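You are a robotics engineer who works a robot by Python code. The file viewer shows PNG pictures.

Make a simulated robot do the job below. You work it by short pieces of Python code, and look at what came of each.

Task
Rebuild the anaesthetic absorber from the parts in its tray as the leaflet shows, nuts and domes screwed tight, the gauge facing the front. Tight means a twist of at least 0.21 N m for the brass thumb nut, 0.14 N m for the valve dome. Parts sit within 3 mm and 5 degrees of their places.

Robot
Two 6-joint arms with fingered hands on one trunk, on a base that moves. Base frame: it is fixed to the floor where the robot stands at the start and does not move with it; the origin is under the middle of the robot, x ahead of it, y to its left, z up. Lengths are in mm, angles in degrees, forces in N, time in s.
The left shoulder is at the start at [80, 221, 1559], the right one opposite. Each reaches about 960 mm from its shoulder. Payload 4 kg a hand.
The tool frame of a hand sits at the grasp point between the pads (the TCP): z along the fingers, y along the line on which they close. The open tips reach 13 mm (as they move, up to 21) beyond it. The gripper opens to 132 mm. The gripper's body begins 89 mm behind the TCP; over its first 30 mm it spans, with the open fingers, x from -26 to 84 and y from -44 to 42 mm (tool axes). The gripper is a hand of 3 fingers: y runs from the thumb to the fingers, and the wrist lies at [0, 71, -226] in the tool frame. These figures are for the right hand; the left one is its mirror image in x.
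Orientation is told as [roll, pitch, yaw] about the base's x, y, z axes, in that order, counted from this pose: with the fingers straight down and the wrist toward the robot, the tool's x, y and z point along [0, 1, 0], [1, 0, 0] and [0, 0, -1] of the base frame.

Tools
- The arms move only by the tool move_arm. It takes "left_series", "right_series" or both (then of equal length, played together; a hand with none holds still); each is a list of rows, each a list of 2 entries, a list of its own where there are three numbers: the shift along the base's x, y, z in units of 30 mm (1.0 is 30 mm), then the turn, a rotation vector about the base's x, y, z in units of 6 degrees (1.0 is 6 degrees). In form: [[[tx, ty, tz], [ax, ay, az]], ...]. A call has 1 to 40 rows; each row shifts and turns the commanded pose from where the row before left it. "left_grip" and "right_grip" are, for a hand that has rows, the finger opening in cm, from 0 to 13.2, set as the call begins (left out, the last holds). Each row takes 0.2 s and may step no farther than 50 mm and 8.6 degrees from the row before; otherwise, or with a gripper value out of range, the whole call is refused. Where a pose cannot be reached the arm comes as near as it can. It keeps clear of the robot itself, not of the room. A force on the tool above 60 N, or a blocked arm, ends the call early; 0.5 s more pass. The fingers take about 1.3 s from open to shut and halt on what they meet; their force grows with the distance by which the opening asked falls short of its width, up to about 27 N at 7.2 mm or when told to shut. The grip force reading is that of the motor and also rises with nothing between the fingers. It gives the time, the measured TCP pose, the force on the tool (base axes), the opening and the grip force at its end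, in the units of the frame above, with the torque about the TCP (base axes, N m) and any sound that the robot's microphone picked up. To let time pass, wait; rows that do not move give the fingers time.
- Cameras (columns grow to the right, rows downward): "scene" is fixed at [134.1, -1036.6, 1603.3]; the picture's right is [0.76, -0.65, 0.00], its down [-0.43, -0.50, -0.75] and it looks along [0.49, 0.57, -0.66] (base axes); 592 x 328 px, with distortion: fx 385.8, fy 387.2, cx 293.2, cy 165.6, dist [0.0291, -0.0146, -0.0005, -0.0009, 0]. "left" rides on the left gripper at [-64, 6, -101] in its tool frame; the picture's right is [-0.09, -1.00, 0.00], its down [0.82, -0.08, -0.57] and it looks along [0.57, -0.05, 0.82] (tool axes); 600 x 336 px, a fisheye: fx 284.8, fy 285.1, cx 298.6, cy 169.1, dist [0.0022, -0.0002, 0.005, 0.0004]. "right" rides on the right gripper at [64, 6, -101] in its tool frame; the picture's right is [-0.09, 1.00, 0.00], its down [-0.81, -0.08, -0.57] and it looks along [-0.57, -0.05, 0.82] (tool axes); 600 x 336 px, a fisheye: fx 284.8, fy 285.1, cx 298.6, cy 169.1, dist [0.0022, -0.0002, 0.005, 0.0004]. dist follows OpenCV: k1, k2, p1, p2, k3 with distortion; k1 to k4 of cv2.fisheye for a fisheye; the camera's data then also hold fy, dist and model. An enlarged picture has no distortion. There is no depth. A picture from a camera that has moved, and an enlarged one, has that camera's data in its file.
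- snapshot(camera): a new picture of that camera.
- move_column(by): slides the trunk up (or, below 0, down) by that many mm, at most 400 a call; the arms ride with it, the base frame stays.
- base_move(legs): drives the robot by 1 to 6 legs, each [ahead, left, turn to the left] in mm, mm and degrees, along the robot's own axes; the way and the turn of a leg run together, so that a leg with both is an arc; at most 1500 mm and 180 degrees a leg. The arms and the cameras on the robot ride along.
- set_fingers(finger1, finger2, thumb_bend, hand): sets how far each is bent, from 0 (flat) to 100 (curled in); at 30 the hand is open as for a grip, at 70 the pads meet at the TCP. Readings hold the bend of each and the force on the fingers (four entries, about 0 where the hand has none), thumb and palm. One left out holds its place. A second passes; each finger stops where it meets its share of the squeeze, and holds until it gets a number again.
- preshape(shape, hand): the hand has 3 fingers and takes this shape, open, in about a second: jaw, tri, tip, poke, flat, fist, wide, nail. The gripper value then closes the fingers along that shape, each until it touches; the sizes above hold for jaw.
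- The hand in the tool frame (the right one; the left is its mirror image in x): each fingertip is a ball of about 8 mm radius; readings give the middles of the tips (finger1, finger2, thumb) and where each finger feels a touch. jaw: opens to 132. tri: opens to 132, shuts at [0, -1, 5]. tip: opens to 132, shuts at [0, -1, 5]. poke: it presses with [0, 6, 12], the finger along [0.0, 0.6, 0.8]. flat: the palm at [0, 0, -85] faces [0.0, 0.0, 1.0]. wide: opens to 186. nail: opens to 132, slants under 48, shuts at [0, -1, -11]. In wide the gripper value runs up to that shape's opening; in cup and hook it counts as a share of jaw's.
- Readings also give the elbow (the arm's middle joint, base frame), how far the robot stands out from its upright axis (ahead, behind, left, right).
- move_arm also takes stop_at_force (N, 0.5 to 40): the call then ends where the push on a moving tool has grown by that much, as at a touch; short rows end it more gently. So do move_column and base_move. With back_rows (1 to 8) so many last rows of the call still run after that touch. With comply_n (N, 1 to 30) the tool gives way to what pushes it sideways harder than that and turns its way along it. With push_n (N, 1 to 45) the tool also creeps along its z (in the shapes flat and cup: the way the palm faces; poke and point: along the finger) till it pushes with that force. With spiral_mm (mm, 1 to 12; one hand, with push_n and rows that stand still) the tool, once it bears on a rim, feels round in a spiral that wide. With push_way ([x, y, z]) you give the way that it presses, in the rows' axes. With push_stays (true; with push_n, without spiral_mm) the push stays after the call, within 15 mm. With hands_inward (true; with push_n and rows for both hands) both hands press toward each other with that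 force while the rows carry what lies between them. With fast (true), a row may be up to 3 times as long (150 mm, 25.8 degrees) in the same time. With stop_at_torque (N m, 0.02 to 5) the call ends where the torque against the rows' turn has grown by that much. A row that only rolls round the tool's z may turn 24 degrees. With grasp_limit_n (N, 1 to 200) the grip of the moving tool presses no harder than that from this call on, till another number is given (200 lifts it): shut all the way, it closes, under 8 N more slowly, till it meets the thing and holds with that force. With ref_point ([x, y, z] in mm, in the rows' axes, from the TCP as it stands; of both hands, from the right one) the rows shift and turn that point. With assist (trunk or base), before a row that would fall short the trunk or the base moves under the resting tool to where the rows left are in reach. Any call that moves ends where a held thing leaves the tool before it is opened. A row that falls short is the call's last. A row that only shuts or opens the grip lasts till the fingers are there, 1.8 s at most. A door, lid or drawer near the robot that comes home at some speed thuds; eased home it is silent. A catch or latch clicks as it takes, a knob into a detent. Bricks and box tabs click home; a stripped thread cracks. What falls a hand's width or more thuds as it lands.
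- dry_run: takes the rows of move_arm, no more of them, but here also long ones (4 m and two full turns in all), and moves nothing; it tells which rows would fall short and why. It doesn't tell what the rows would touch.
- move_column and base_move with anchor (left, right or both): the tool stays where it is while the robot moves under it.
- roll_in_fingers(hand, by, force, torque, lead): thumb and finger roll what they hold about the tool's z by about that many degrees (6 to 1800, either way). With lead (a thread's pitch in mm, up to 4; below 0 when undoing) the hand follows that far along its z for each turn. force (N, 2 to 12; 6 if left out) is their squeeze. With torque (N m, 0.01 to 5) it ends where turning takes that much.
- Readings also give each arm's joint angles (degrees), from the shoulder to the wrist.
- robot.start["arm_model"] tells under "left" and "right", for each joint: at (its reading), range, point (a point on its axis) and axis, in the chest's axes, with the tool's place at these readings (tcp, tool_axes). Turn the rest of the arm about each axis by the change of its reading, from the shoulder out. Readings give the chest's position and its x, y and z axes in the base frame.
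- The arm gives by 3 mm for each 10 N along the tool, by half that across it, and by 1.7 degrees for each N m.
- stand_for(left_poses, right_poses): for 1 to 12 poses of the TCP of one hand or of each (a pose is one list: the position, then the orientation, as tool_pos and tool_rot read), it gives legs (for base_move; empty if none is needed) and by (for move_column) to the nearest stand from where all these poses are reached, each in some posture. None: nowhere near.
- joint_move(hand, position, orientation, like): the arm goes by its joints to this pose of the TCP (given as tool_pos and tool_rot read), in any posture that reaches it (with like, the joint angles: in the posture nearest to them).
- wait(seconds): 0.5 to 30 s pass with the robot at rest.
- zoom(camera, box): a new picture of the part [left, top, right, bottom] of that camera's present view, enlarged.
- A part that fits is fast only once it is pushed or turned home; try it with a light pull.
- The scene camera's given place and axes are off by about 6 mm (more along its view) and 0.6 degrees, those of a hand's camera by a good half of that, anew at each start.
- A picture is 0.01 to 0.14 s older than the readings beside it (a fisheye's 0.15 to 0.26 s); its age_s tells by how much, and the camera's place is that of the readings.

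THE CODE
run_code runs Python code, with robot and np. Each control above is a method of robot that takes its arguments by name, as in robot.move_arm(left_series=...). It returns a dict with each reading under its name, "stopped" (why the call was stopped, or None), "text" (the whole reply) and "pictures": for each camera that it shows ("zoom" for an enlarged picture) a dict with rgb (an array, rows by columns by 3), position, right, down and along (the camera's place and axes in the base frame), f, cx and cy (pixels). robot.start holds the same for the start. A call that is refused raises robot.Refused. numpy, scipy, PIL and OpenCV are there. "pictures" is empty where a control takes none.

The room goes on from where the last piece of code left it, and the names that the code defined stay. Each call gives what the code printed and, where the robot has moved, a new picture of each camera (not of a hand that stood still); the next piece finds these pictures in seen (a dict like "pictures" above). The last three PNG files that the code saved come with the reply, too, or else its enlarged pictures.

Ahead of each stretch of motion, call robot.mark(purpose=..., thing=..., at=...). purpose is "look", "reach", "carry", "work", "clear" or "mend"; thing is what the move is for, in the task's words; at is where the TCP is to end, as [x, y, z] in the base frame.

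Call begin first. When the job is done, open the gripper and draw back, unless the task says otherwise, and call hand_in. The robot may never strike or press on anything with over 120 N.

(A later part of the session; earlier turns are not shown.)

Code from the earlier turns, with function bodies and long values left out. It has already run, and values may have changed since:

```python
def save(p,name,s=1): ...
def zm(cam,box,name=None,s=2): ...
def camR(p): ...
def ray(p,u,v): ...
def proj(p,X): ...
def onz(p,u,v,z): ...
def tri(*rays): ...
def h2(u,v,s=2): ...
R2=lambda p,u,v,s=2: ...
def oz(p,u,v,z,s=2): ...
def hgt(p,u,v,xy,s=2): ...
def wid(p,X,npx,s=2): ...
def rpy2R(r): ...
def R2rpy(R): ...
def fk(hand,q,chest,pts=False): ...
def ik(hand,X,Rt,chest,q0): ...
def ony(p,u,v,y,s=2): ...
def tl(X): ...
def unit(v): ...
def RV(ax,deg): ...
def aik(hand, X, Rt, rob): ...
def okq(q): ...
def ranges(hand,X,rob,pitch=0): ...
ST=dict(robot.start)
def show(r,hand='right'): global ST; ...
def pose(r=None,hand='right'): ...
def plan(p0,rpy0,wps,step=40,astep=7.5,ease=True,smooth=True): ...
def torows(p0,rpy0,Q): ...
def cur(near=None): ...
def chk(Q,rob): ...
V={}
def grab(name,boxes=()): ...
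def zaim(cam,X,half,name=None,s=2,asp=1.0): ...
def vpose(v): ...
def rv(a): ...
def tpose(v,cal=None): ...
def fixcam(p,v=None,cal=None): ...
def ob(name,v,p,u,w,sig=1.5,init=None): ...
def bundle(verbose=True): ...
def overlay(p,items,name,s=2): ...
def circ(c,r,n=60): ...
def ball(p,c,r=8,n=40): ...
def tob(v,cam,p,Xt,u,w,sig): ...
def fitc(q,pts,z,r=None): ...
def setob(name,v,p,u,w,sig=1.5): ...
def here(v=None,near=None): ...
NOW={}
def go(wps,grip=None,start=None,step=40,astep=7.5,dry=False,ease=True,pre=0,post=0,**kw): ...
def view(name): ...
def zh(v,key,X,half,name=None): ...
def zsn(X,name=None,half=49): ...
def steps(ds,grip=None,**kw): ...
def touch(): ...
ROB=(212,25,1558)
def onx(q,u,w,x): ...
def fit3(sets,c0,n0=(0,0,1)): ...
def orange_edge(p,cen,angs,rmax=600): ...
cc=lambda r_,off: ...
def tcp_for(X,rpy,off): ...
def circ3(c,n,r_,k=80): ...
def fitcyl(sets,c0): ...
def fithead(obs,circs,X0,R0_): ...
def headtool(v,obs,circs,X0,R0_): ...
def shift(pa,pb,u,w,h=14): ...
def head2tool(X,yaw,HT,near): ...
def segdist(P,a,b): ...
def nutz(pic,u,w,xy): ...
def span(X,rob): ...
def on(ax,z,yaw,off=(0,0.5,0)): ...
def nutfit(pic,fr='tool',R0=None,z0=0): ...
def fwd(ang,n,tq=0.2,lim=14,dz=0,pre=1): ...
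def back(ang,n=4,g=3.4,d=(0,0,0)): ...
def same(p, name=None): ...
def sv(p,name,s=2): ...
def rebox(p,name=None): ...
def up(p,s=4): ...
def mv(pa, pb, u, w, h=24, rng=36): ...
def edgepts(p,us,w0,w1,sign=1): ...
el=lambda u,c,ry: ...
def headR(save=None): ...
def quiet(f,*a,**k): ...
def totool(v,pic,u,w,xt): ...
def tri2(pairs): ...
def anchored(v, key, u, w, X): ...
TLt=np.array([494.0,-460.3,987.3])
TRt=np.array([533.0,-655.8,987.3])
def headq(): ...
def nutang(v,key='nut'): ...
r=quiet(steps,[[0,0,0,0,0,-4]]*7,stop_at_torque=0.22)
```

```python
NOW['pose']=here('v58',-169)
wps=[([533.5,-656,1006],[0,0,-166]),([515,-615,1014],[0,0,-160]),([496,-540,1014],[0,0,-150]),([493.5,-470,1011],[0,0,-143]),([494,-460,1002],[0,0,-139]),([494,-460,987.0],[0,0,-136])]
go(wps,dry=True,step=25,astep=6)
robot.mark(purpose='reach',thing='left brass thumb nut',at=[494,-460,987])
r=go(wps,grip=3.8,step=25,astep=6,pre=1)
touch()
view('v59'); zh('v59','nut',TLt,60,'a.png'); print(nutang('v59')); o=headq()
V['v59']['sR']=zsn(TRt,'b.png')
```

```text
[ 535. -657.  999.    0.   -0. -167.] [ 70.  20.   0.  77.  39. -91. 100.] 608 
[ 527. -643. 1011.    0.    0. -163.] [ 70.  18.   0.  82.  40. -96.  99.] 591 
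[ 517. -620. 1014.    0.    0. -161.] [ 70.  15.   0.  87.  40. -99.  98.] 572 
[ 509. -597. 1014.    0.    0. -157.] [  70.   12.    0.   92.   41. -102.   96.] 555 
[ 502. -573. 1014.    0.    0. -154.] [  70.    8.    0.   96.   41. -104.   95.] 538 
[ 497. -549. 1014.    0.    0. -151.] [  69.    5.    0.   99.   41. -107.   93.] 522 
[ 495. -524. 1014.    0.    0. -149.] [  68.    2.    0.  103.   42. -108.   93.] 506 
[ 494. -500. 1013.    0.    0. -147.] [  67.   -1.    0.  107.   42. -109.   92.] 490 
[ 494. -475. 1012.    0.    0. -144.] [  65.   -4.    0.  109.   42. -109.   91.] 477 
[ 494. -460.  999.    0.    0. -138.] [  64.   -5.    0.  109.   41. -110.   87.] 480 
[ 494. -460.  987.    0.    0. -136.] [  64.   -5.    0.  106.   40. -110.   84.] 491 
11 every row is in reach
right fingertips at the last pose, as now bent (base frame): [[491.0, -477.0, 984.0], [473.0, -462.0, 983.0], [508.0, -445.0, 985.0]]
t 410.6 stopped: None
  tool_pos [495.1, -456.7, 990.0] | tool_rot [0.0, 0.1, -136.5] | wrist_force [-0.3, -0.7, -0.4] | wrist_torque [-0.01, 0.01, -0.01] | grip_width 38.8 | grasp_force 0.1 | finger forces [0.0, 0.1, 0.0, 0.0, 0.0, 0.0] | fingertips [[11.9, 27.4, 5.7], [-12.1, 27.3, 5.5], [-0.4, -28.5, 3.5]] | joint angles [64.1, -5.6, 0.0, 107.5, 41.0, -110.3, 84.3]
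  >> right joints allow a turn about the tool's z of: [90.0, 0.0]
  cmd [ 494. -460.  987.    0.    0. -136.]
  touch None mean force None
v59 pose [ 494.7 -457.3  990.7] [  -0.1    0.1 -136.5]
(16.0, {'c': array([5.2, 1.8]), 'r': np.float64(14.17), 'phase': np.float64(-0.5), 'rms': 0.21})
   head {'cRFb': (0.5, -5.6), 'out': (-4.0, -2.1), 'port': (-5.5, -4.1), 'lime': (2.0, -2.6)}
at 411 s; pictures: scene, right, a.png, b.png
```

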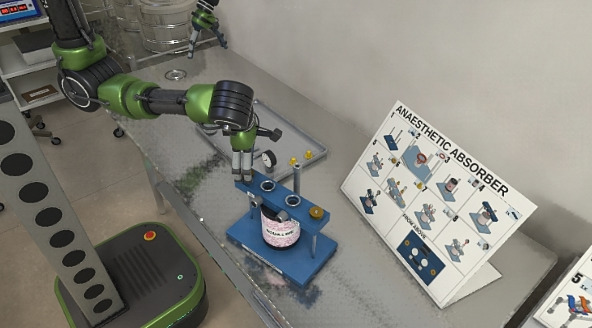

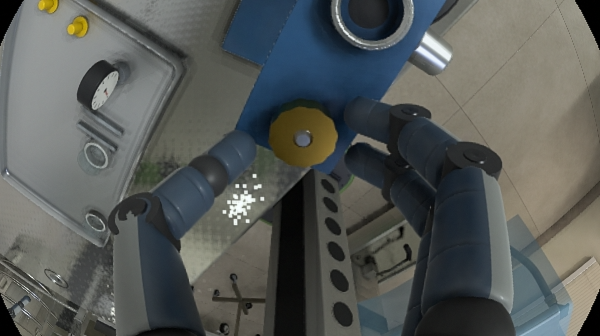

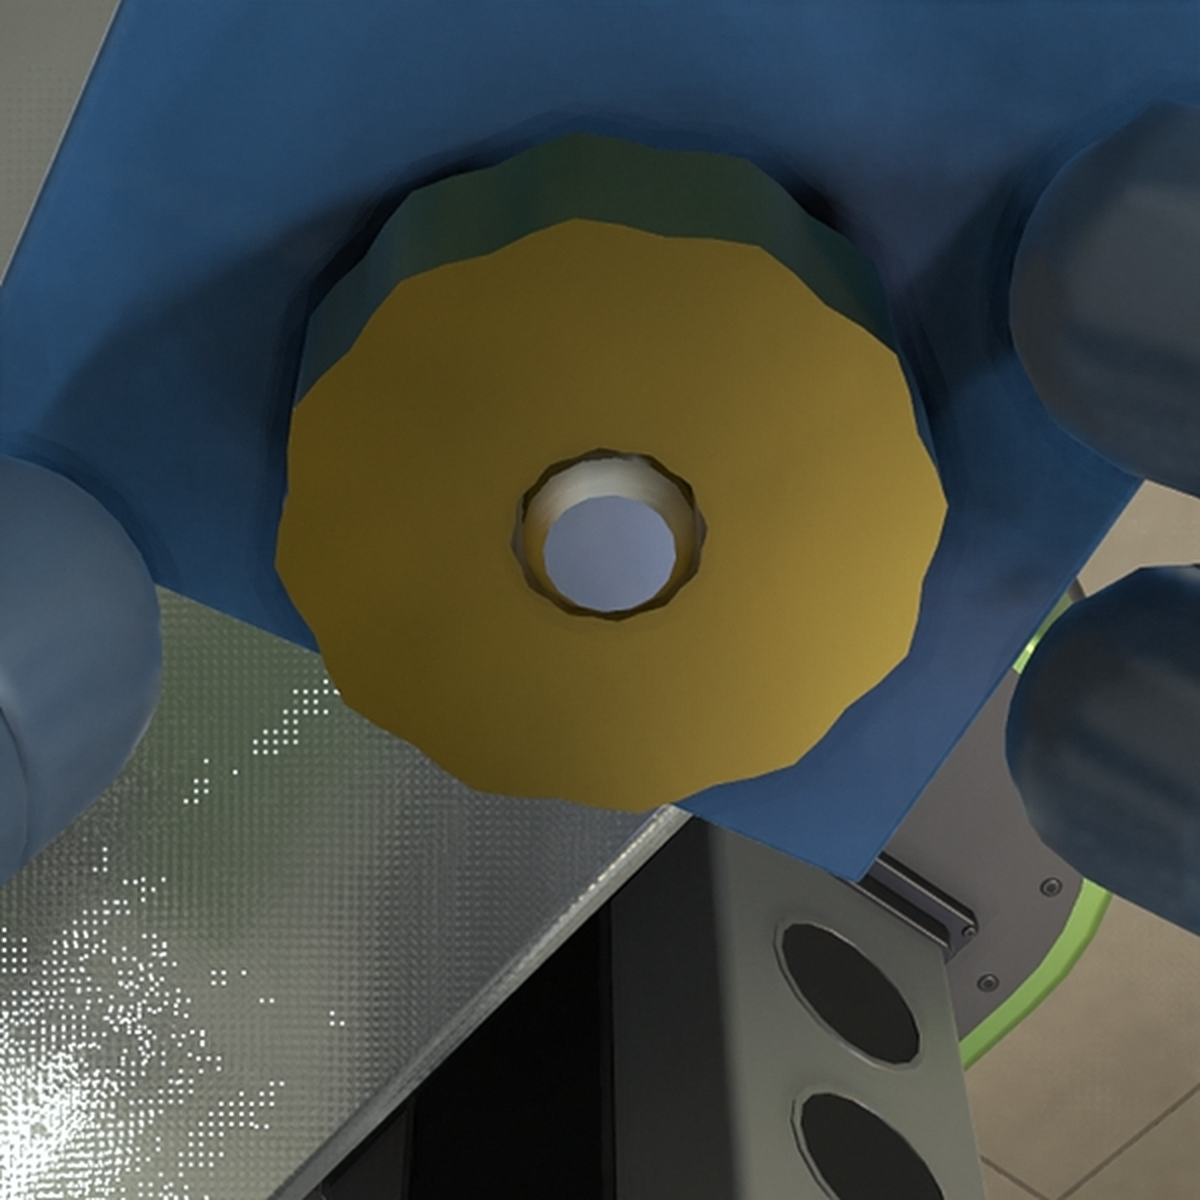

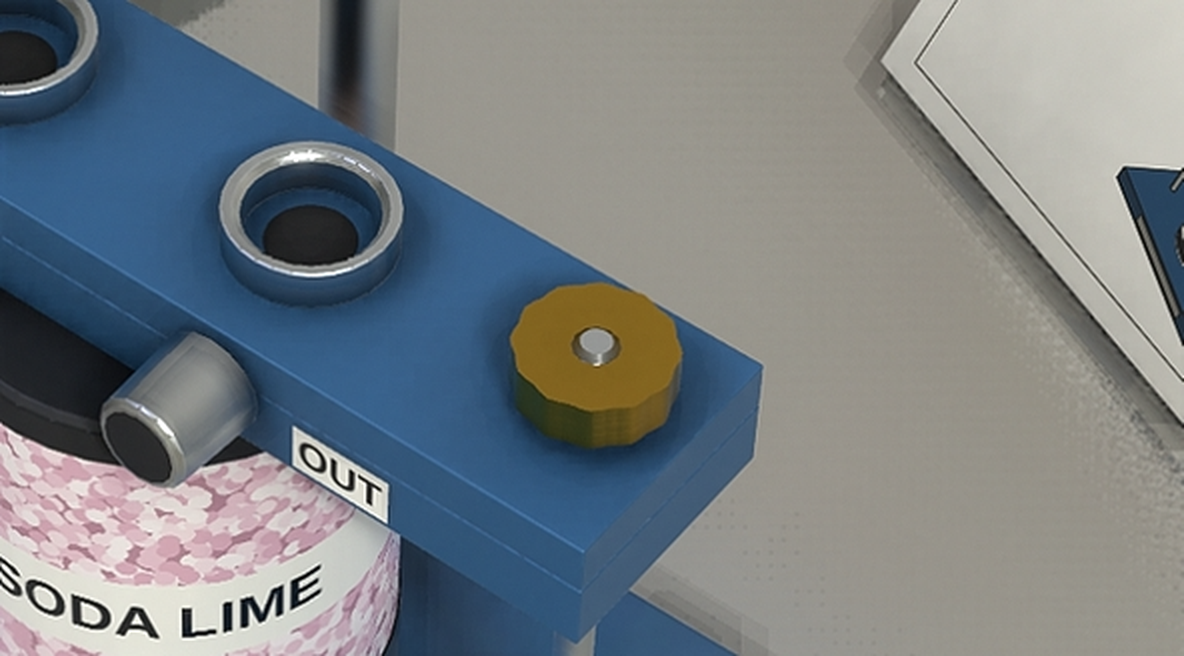

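```python
robot.mark(purpose='work',thing='left brass thumb nut',at=[494,-460,987])
quiet(steps,[[-0.2,-2.8,-3.4]],grip=3.4)
view('v60'); zh('v60','nut',TLt,60,'a.png'); print(nutang('v60'))
r=quiet(fwd,78,13,0.3,20)
touch()
view('v61'); zh('v61','nut',TLt,60,'b.png'); print(nutang('v61')); o=headq()
```

```text
t 411.4 None pos [494.5, -459.8, 986.1] yaw -136.6 F [0.1, 0.0, 0.5] T [-0.01, 0.03, -0.02] w 31.8 gf 0.1 []
v60 pose [ 494.1 -460.5  986.2] [  -0.1    0.1 -136.6]
(16.0, {'c': array([ 0.2, -0.6]), 'r': np.float64(14.771), 'phase': np.float64(-0.6), 'rms': 0.37})
  t 414.8 stopped in row 9 (right hand): the torque grew by the amount asked; the commanded pose is now the measured one pos [494.0, -463.4, 984.9] yaw -175.3 F [0.2, -2.6, 0.2] T [-0.02, 0.02, 0.19] w 21.6 gf 20.0 []
  touch [[8.0, 7.2, 4.2], [-10.5, 13.9, 4.9], [-0.2, -14.0, 3.3]] mean force None
v61 pose [ 494.1 -463.9  985.7] [   0.3   -0.  -175.3]
(14.1, {'c': array([-4.3, -0.2]), 'r': np.float64(14.718), 'phase': np.float64(-11.2), 'rms': 0.94})
   head {'cRFb': (0.0, -4.6), 'out': (-4.0, -1.6), 'port': (-6.0, -4.1), 'lime': (2.0, -2.1)}
at 415 s; pictures: scene, right, a.png, b.png
```

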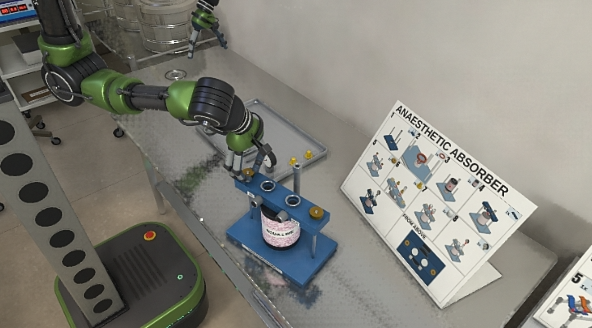

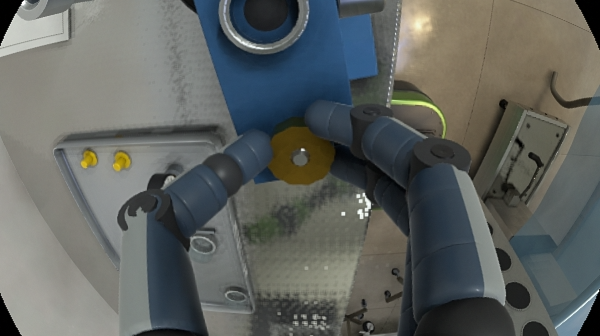

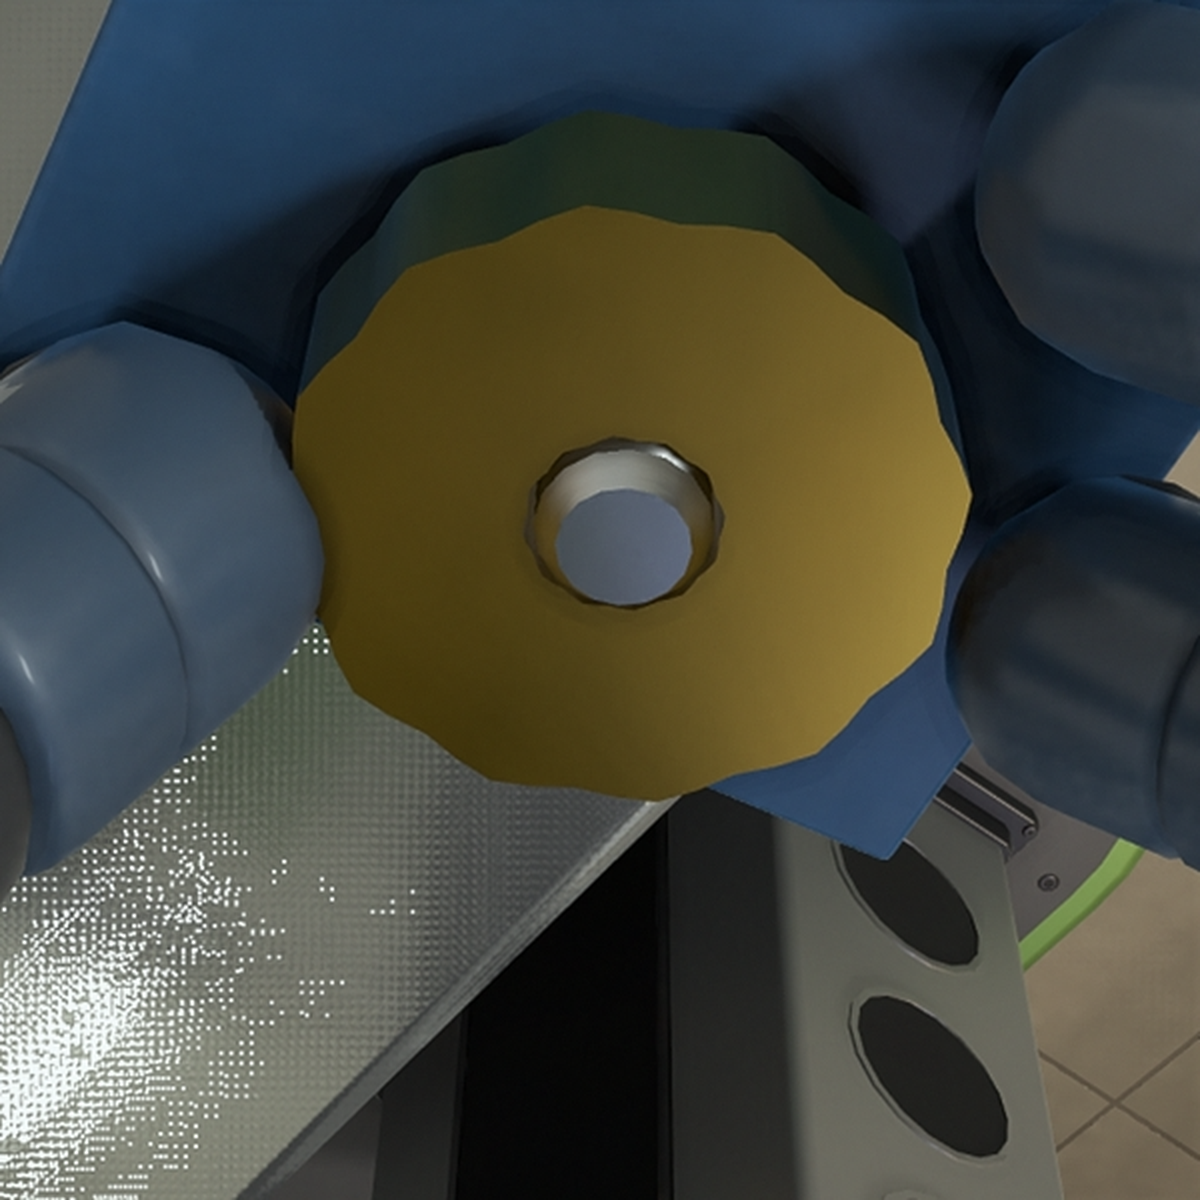

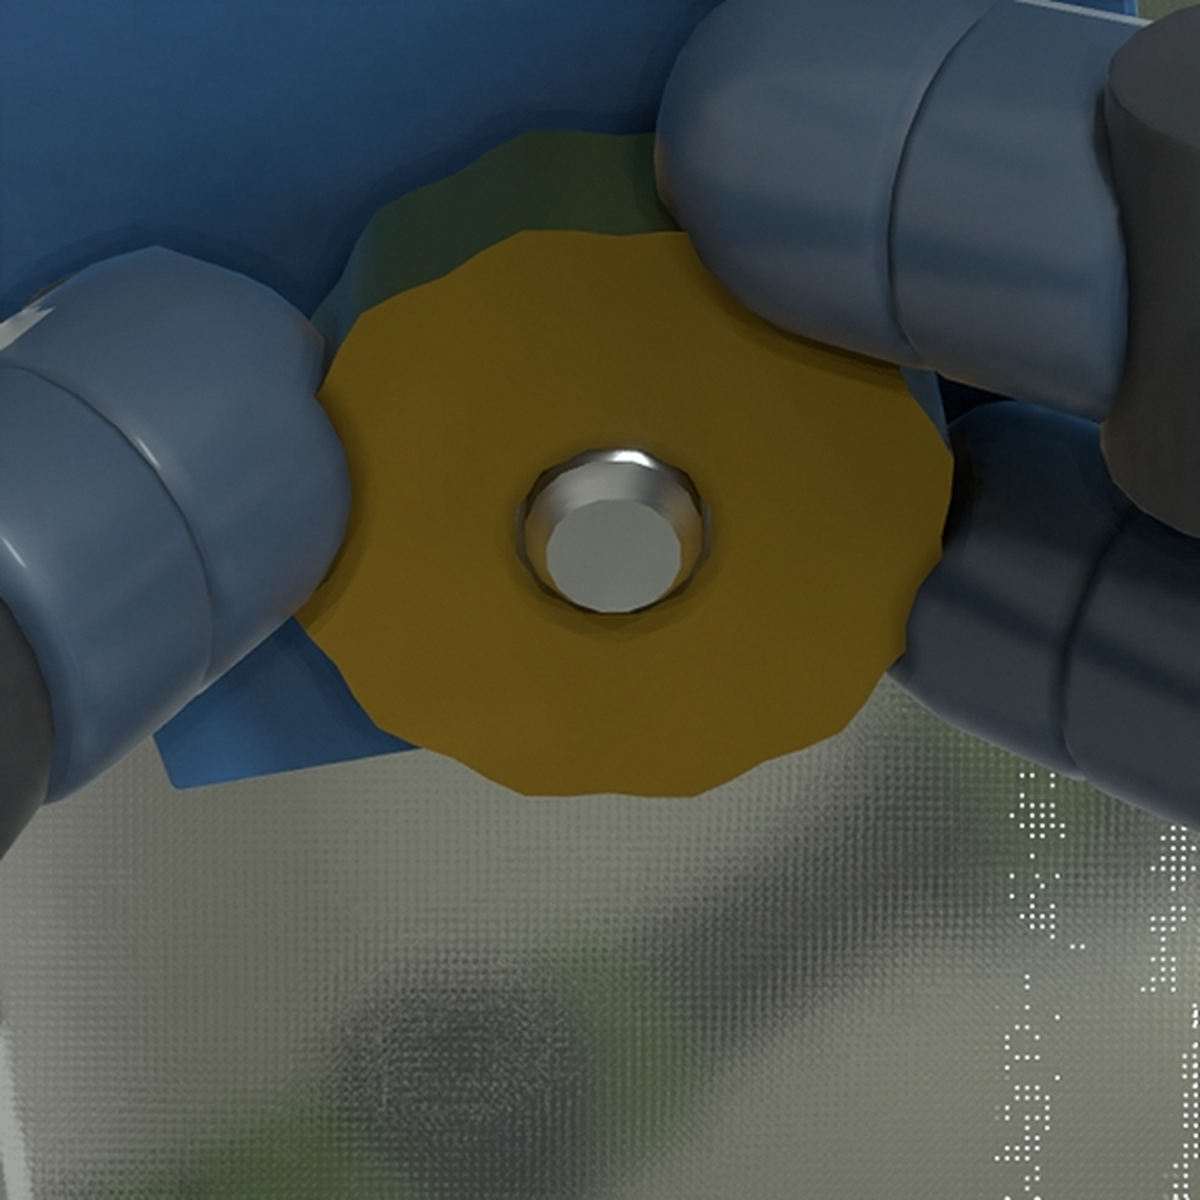

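```python
r=quiet(steps,[[0,0.5,0.1,0,0,-3]]*7,stop_at_torque=0.16)
touch()
view('v62'); zh('v62','nut',TLt,60,'b.png'); print(nutang('v62')); o=headq()
V['v62']['sR']=zsn(TRt,'a.png')
```

```text
t 416.9 None pos [494.2, -464.7, 986.0] yaw 163.9 F [-2.9, -11.3, 0.3] T [0.01, 0.03, 0.17] w 20.6 gf 20.6 []
  touch [[7.1, 5.4, 4.5], [-9.7, 14.0, 4.2], [-2.4, -13.8, 1.9]] mean force None
v62 pose [ 492.9 -465.3  985.5] [  0.5   0.4 163.9]
(17.7, {'c': array([-5.8,  0.3]), 'r': np.float64(14.519), 'phase': np.float64(1.6), 'rms': 1.14})
   head {'cRFb': (0.0, -4.6), 'out': (-4.0, -1.6), 'port': (-6.0, -4.1), 'lime': (2.0, -2.1)}
at 417 s; pictures: scene, right, b.png, a.png
```

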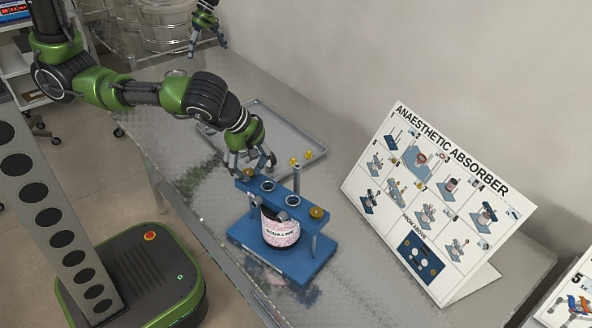

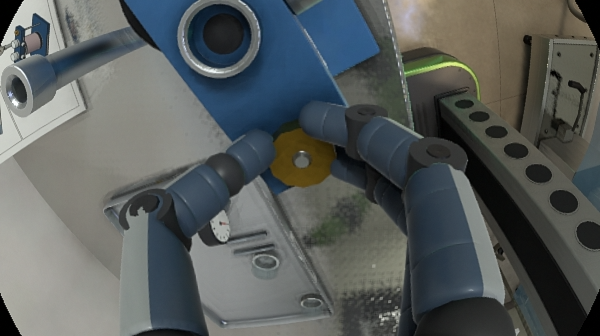

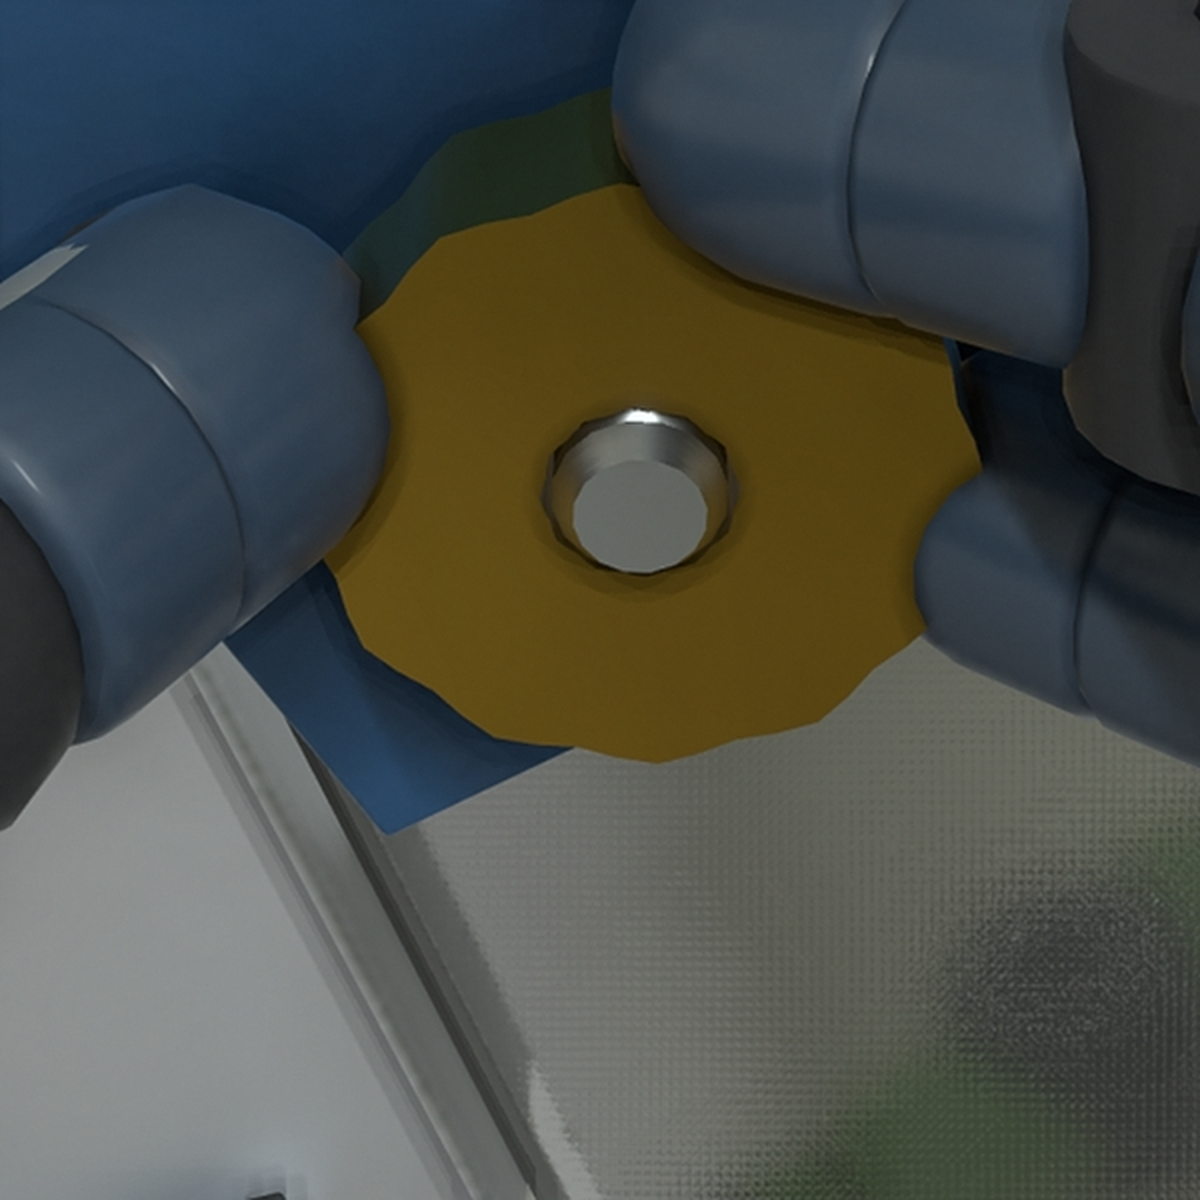

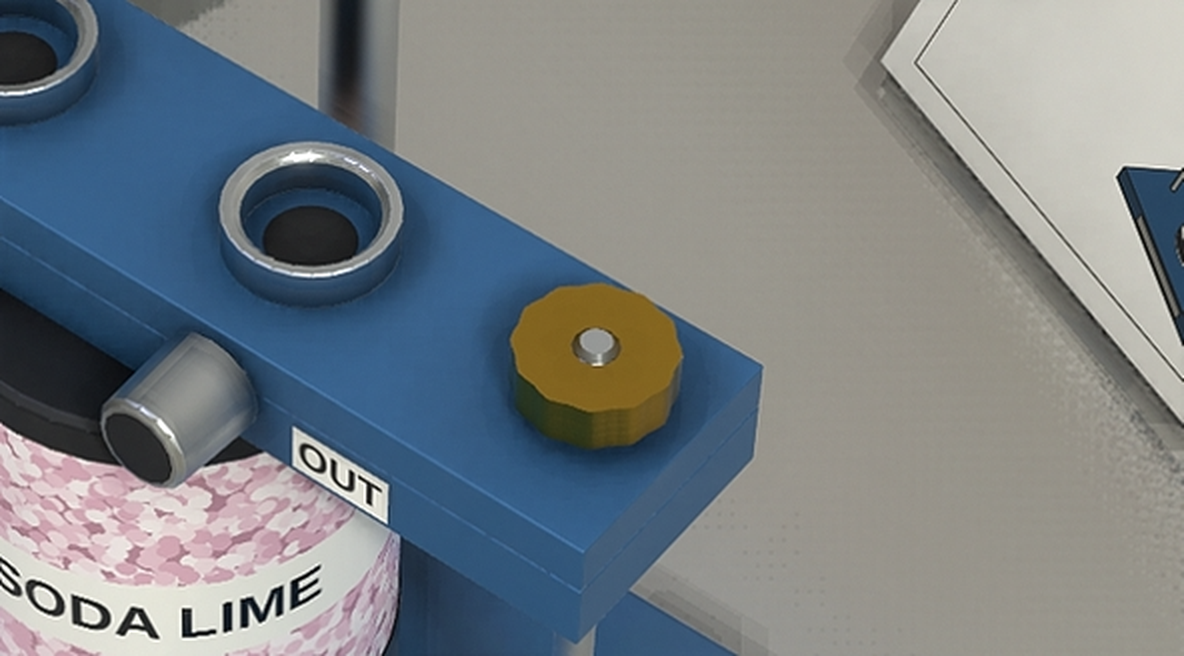

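```python
quiet(steps,[[0]*6,[0.1,1.5,0.2]]+[[0,0,0,0,0,18]]*3,grip=3.7)
view('v63'); zh('v63','nut',TLt,60,'a.png'); print(nutang('v63'))
```

```text
t 421.3 None pos [494.7, -458.1, 985.7] yaw -142.4 F [0.3, 0.0, 0.7] T [0.01, 0.01, -0.02] w 37.6 gf 0.1 []
v63 pose [ 494.4 -457.5  986.5] [   0.6    0.2 -142.4]
(16.4, {'c': array([2.4, 1.2]), 'r': np.float64(14.794), 'phase': np.float64(-6.0), 'rms': 0.22})
at 421 s; pictures: scene, right, a.png
```

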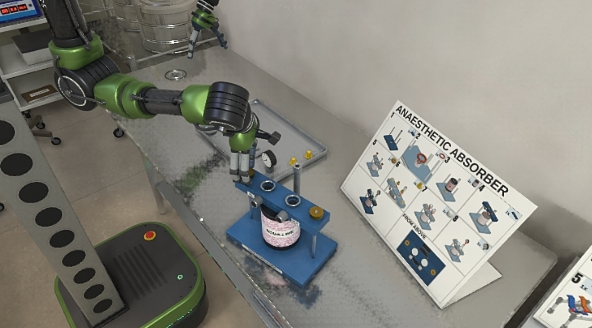

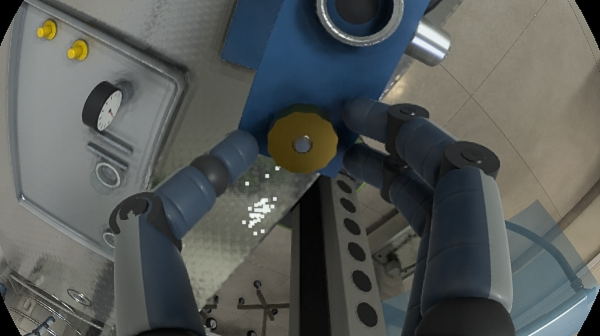

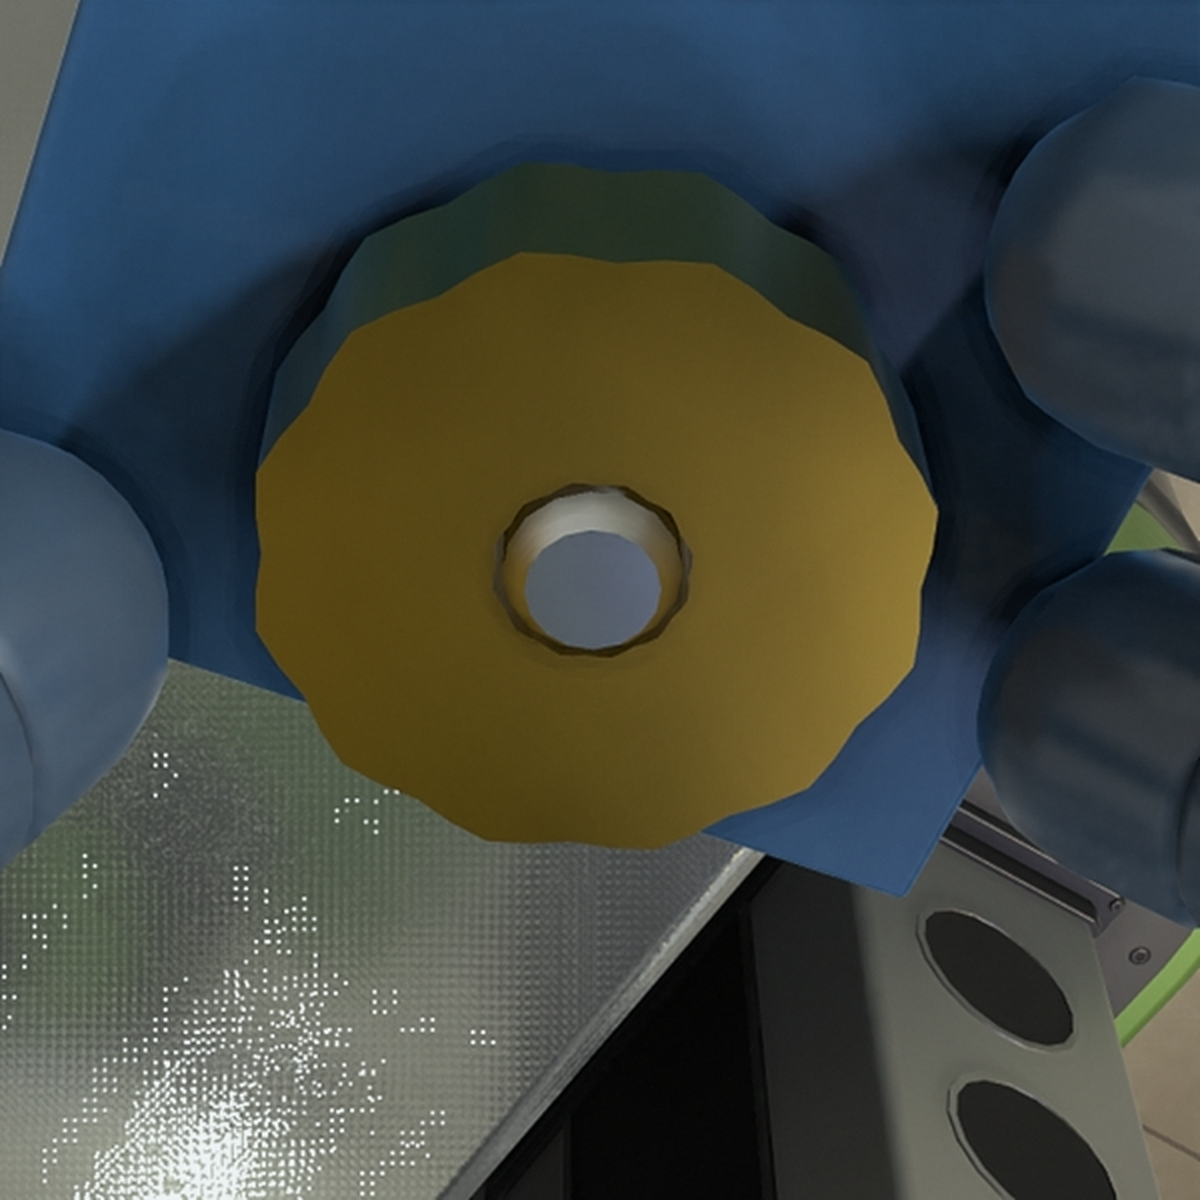

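```python
r=quiet(steps,[[0]*6]+[[0,0,0,0,0,-4]]*7,grip=0,grasp_limit_n=200,stop_at_torque=0.4,ref_point=[0.4,-2.0,0])
touch(); print(ST['right_finger forces'])
view('v64'); zh('v64','nut',TLt,60,'a.png'); print(nutang('v64'))
```

```text
t 425.3 stopped in row 8 (right hand): the torque grew by the amount asked; the commanded pose is now the measured one pos [495.0, -454.5, 984.5] yaw -163.0 F [-0.5, 2.8, 0.8] T [-0.02, 0.01, 0.23] w 20.4 gf 27.0 []
  touch [[8.4, 15.4, 5.4], [-7.2, 8.8, 3.7], [3.1, -13.6, 3.3]] mean force None
[21.3, 9.5, 0.0, 0.0, 27.2, 0.2]
v64 pose [ 494.6 -455.1  984.4] [   0.4   -0.  -163. ]
(23.9, {'c': array([5.3, 1.7]), 'r': np.float64(14.659), 'phase': np.float64(10.9), 'rms': 1.07})
at 425 s; pictures: scene, right, a.png
```

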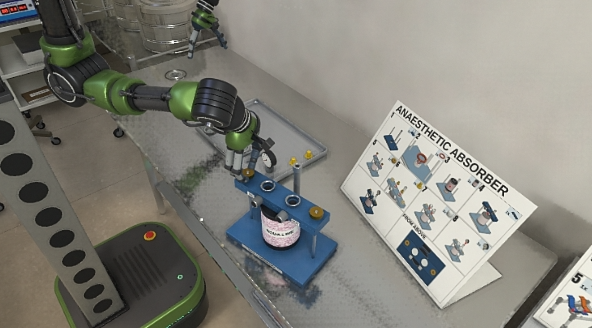

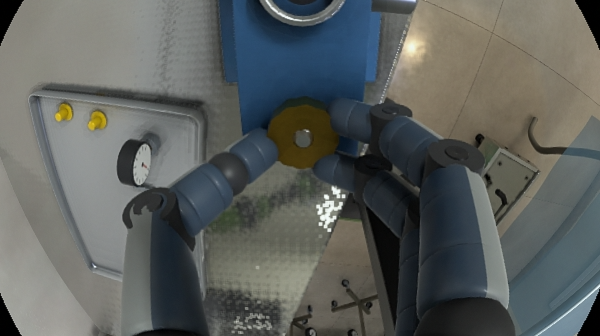

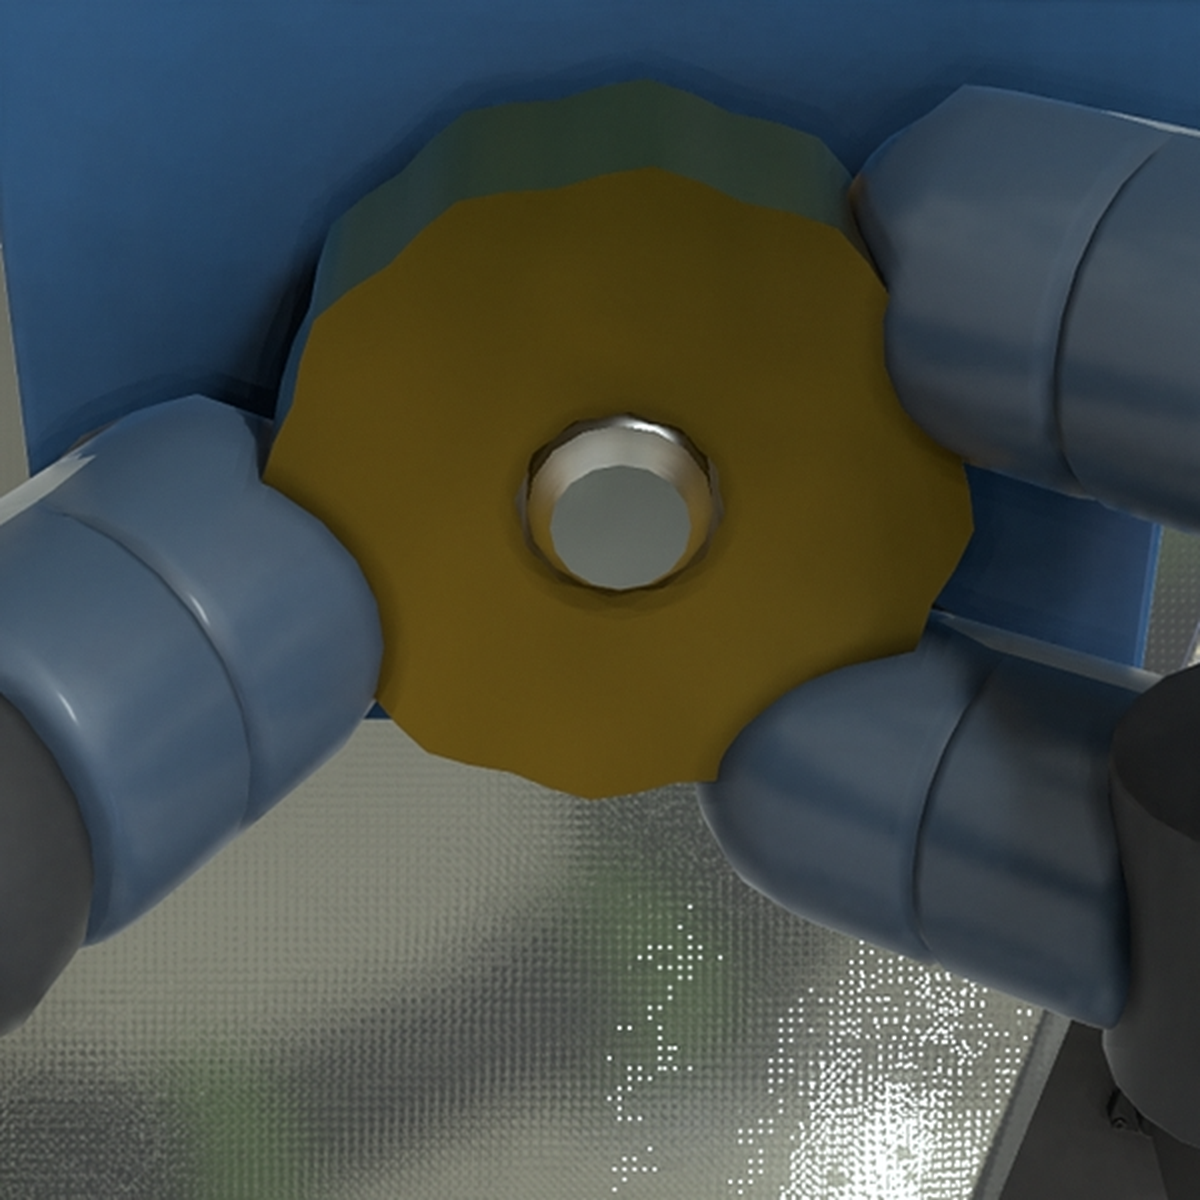

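```python
zm('scene',[338,100,540,305],'a.png')
V['v64']['discs']=zsn(np.array([765,-353,815.]),'b.png',half=40)
zh('v64','discs',np.array([765,-353,815.]),45,'c.png')
```

```text
at 425 s; pictures: a.png, b.png, c.png
```

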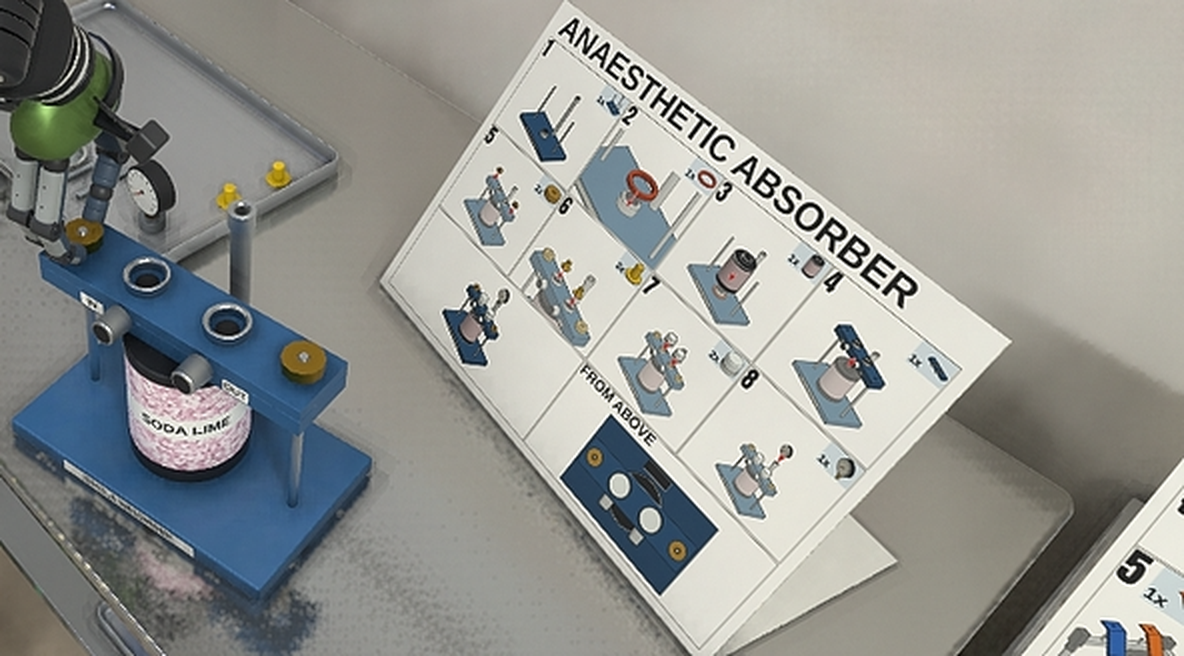

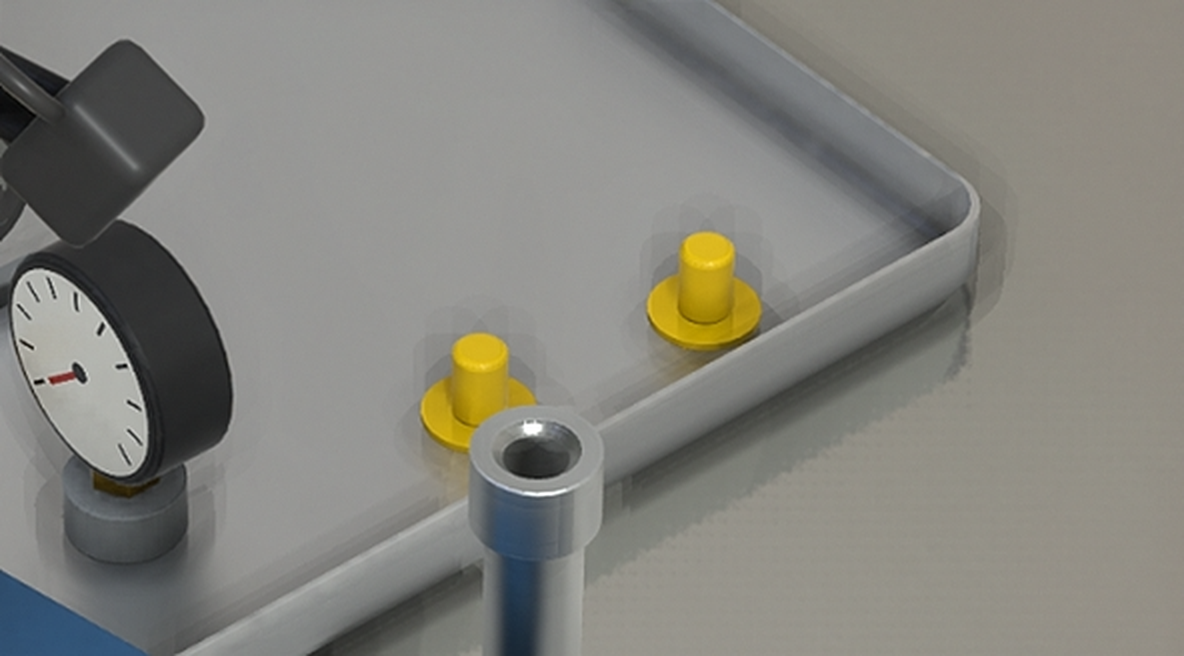

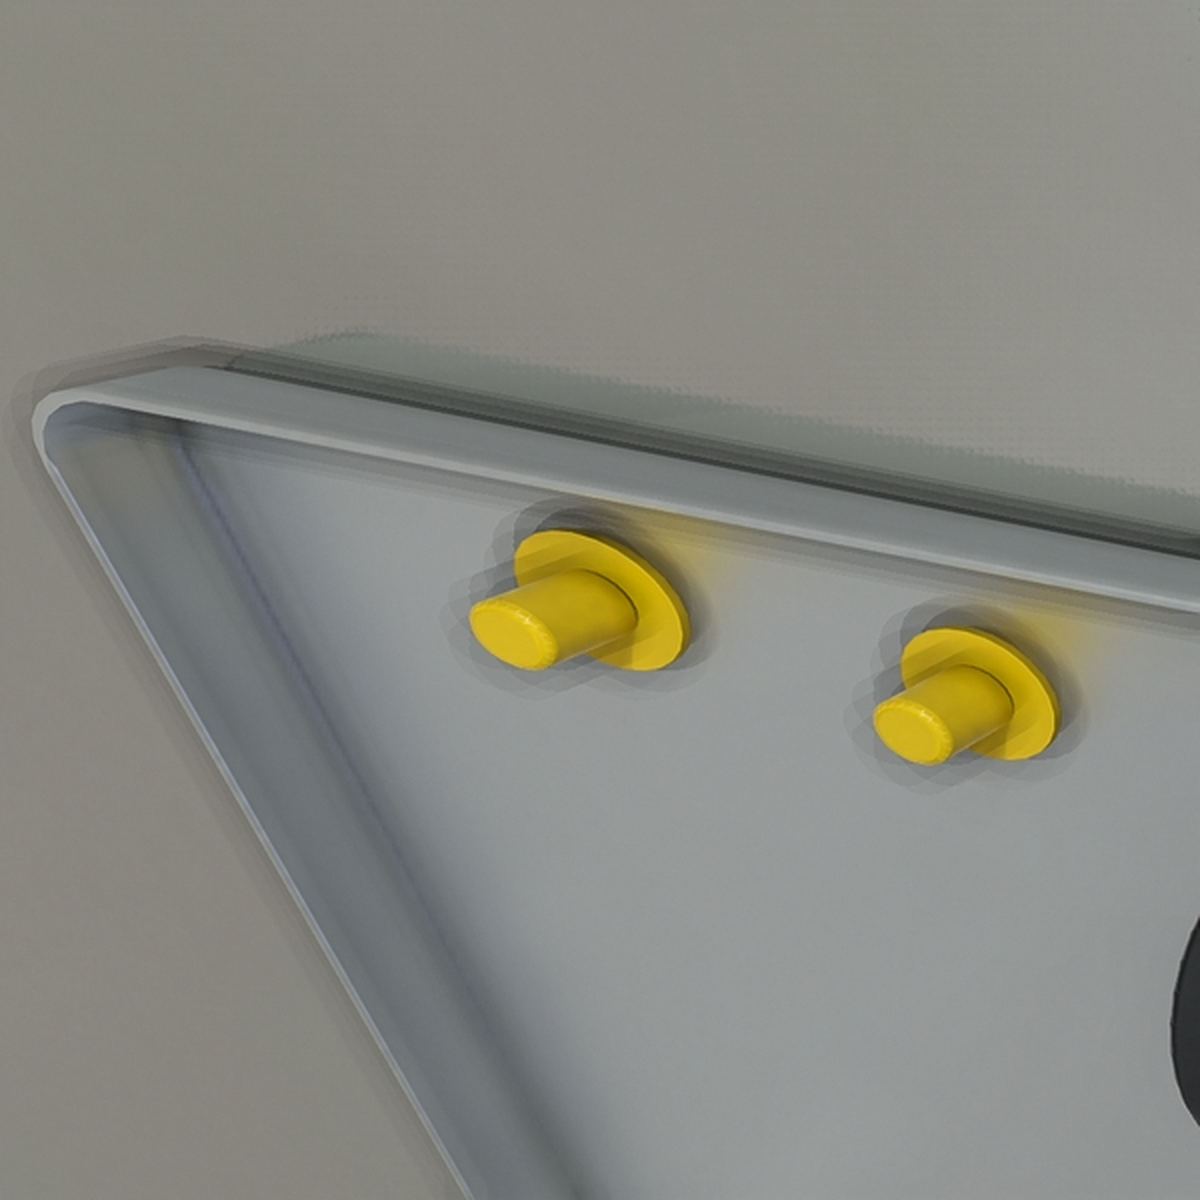

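```python
q=fixcam(V['v64']['z']['discs'],'v64'); s=fixcam(V['v64']['discs'])
print('disc2 top',tri2([(q,508,634),(s,708,246)]),'disc1 top',tri2([(q,909,733),(s,480,348)]))
print(oz(s,708,246,825.2),oz(s,480,348,825.2))
print('rim hand inner',[oz(q,u,w,823).round(1) for u,w in ((300,440),(600,497),(1000,572))])
print('rim hand outer',[oz(q,u,w,823).round(1) for u,w in ((300,429),(600,486),(1000,560))])
print('rim scene',[oz(s,u,w,823).round(1) for u,w in ((940,236),(760,336),(620,414),(300,588))])
for X in ([734.9,-350.3,826],[794.4,-356.5,826],[734.9,-350.3,880],[794.4,-356.5,880],[506.2,-522,992],[520.7,-594.2,992],[506.2,-522,1030]): print(X,ranges('right',np.array(X,float),ROB))
```

```text
disc2 top (array([ 796.6, -353.8,  821.8]), np.float64(0.1)) disc1 top (array([ 736.1, -348.3,  822.4]), np.float64(0.16))
[ 793.9 -356.6  825.2] [ 734.1 -350.6  825.2]
rim hand inner [array([ 813.4, -382.8,  823. ]), array([ 771.3, -382.4,  823. ]), array([ 712.6, -382.1,  823. ])]
rim hand outer [array([ 812.6, -384.6,  823. ]), array([ 770.6, -384.3,  823. ]), array([ 712. , -384.2,  823. ])]
rim scene [array([ 836.6, -384.5,  823. ]), array([ 783.9, -384. ,  823. ]), array([ 744.3, -383.6,  823. ]), array([ 659.3, -381.8,  823. ])]
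[734.9, -350.3, 826] [(-180, -80), (42, 154), (166, 180)]
[794.4, -356.5, 826] [(-180, -128), (94, 156), (168, 180)]
[734.9, -350.3, 880] [(-180, 154), (168, 180)]
[794.4, -356.5, 880] [(-180, -88), (52, 156), (168, 180)]
[506.2, -522, 992] [(-180, -134), (22, 116), (132, 180)]
[520.7, -594.2, 992] [(-180, -132), (12, 112), (128, 180)]
[506.2, -522, 1030] [(-180, -142), (30, 114), (132, 180)]
at 425 s; pictures: none, as the robot has not moved
```

```python
NOW['pose']=here('v64',-163)
D1=np.array([734.6,-350.2,825.2]); D2=np.array([794.2,-356.4,825.2])
rpD=np.array([0,0,-176.]); GD1=tcp_for(D1+[0,0,0.5],rpD,(0,2.5,0))
wps=[([494.5,-458,1006],[0,0,-164]),([560,-420,1012],[0,0,-167]),([690,-362,945],[0,0,-173]),(GD1+[0,0,32],rpD)]
go(wps,dry=True)
robot.mark(purpose='reach',thing='first yellow valve disc',at=GD1.round().tolist())
r=go(wps,grip=3.8,pre=1)
view('v65'); zh('v65','disc',D1,60,'a.png'); V['v65']['scene']=zsn(D1,'b.png'); V['v65']['sL']=zsn(np.array([494.0,-460.3,990.]),'c.png',half=49)
```

```text
[ 495. -458. 1002.    0.   -0. -164.] [ 64. -10.   0. 114.  39. -95. 106.] 455 
[ 521. -442. 1011.    0.    0. -166.] [ 58. -10.   0. 116.  38. -91. 113.] 447 
[ 552. -424. 1012.    0.    0. -167.] [ 52. -10.   0. 116.  35. -87. 119.] 447 
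[ 584. -408. 1009.    0.    0. -168.] [ 45.  -9.   0. 114.  33. -82. 125.] 455 
[ 615. -393.  998.    0.    0. -169.] [ 39.  -7.   0. 111.  30. -77. 130.] 471 
[ 644. -380.  981.    0.    0. -171.] [ 34.  -6.   0. 106.  28. -72. 134.] 492 
[ 672. -368.  961.    0.    0. -172.] [ 30.  -3.   0. 100.  26. -66. 138.] 518 
[ 697. -360.  937.    0.    0. -173.] [ 27.  -1.   0.  93.  24. -60. 140.] 547 
[ 717. -354.  907.    0.    0. -175.] [ 25.   2.   0.  85.  23. -54. 142.] 579 
[ 731. -351.  875.    0.    0. -176.] [ 23.   5.   0.  76.  24. -48. 141.] 610 
[ 737. -350.  858.    0.    0. -176.] [ 23.   7.   0.  72.  25. -44. 141.] 626 
11 every row is in reach
right fingertips at the last pose, as now bent (base frame): [[718.0, -364.0, 853.0], [724.0, -339.0, 855.0], [755.0, -350.0, 856.0]]
t 429.7 stopped: None
  tool_pos [736.3, -350.7, 859.6] | tool_rot [0.3, 0.1, -176.7] | wrist_force [-0.4, -1.2, 0.9] | wrist_torque [-0.04, 0.0, -0.01] | grip_width 37.3 | grasp_force 0.1 | finger forces [0.0, 0.0, 0.0, 0.0, 0.0, 0.0] | fingertips [[12.6, 27.5, 6.3], [-11.9, 26.7, 4.5], [-0.4, -27.5, 4.7]] | joint angles [23.0, 5.9, 0.0, 72.6, 24.2, -43.8, 141.3]
  >> right joints allow a turn about the tool's z of: [10.0, -330.0]
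  cmd [ 737.1 -350.   857.7    0.     0.  -176. ]
v65 pose [ 736.1 -351.4  858.8] [   0.3    0.2 -176.7]
at 430 s; pictures: scene, right, a.png, b.png, c.png
```

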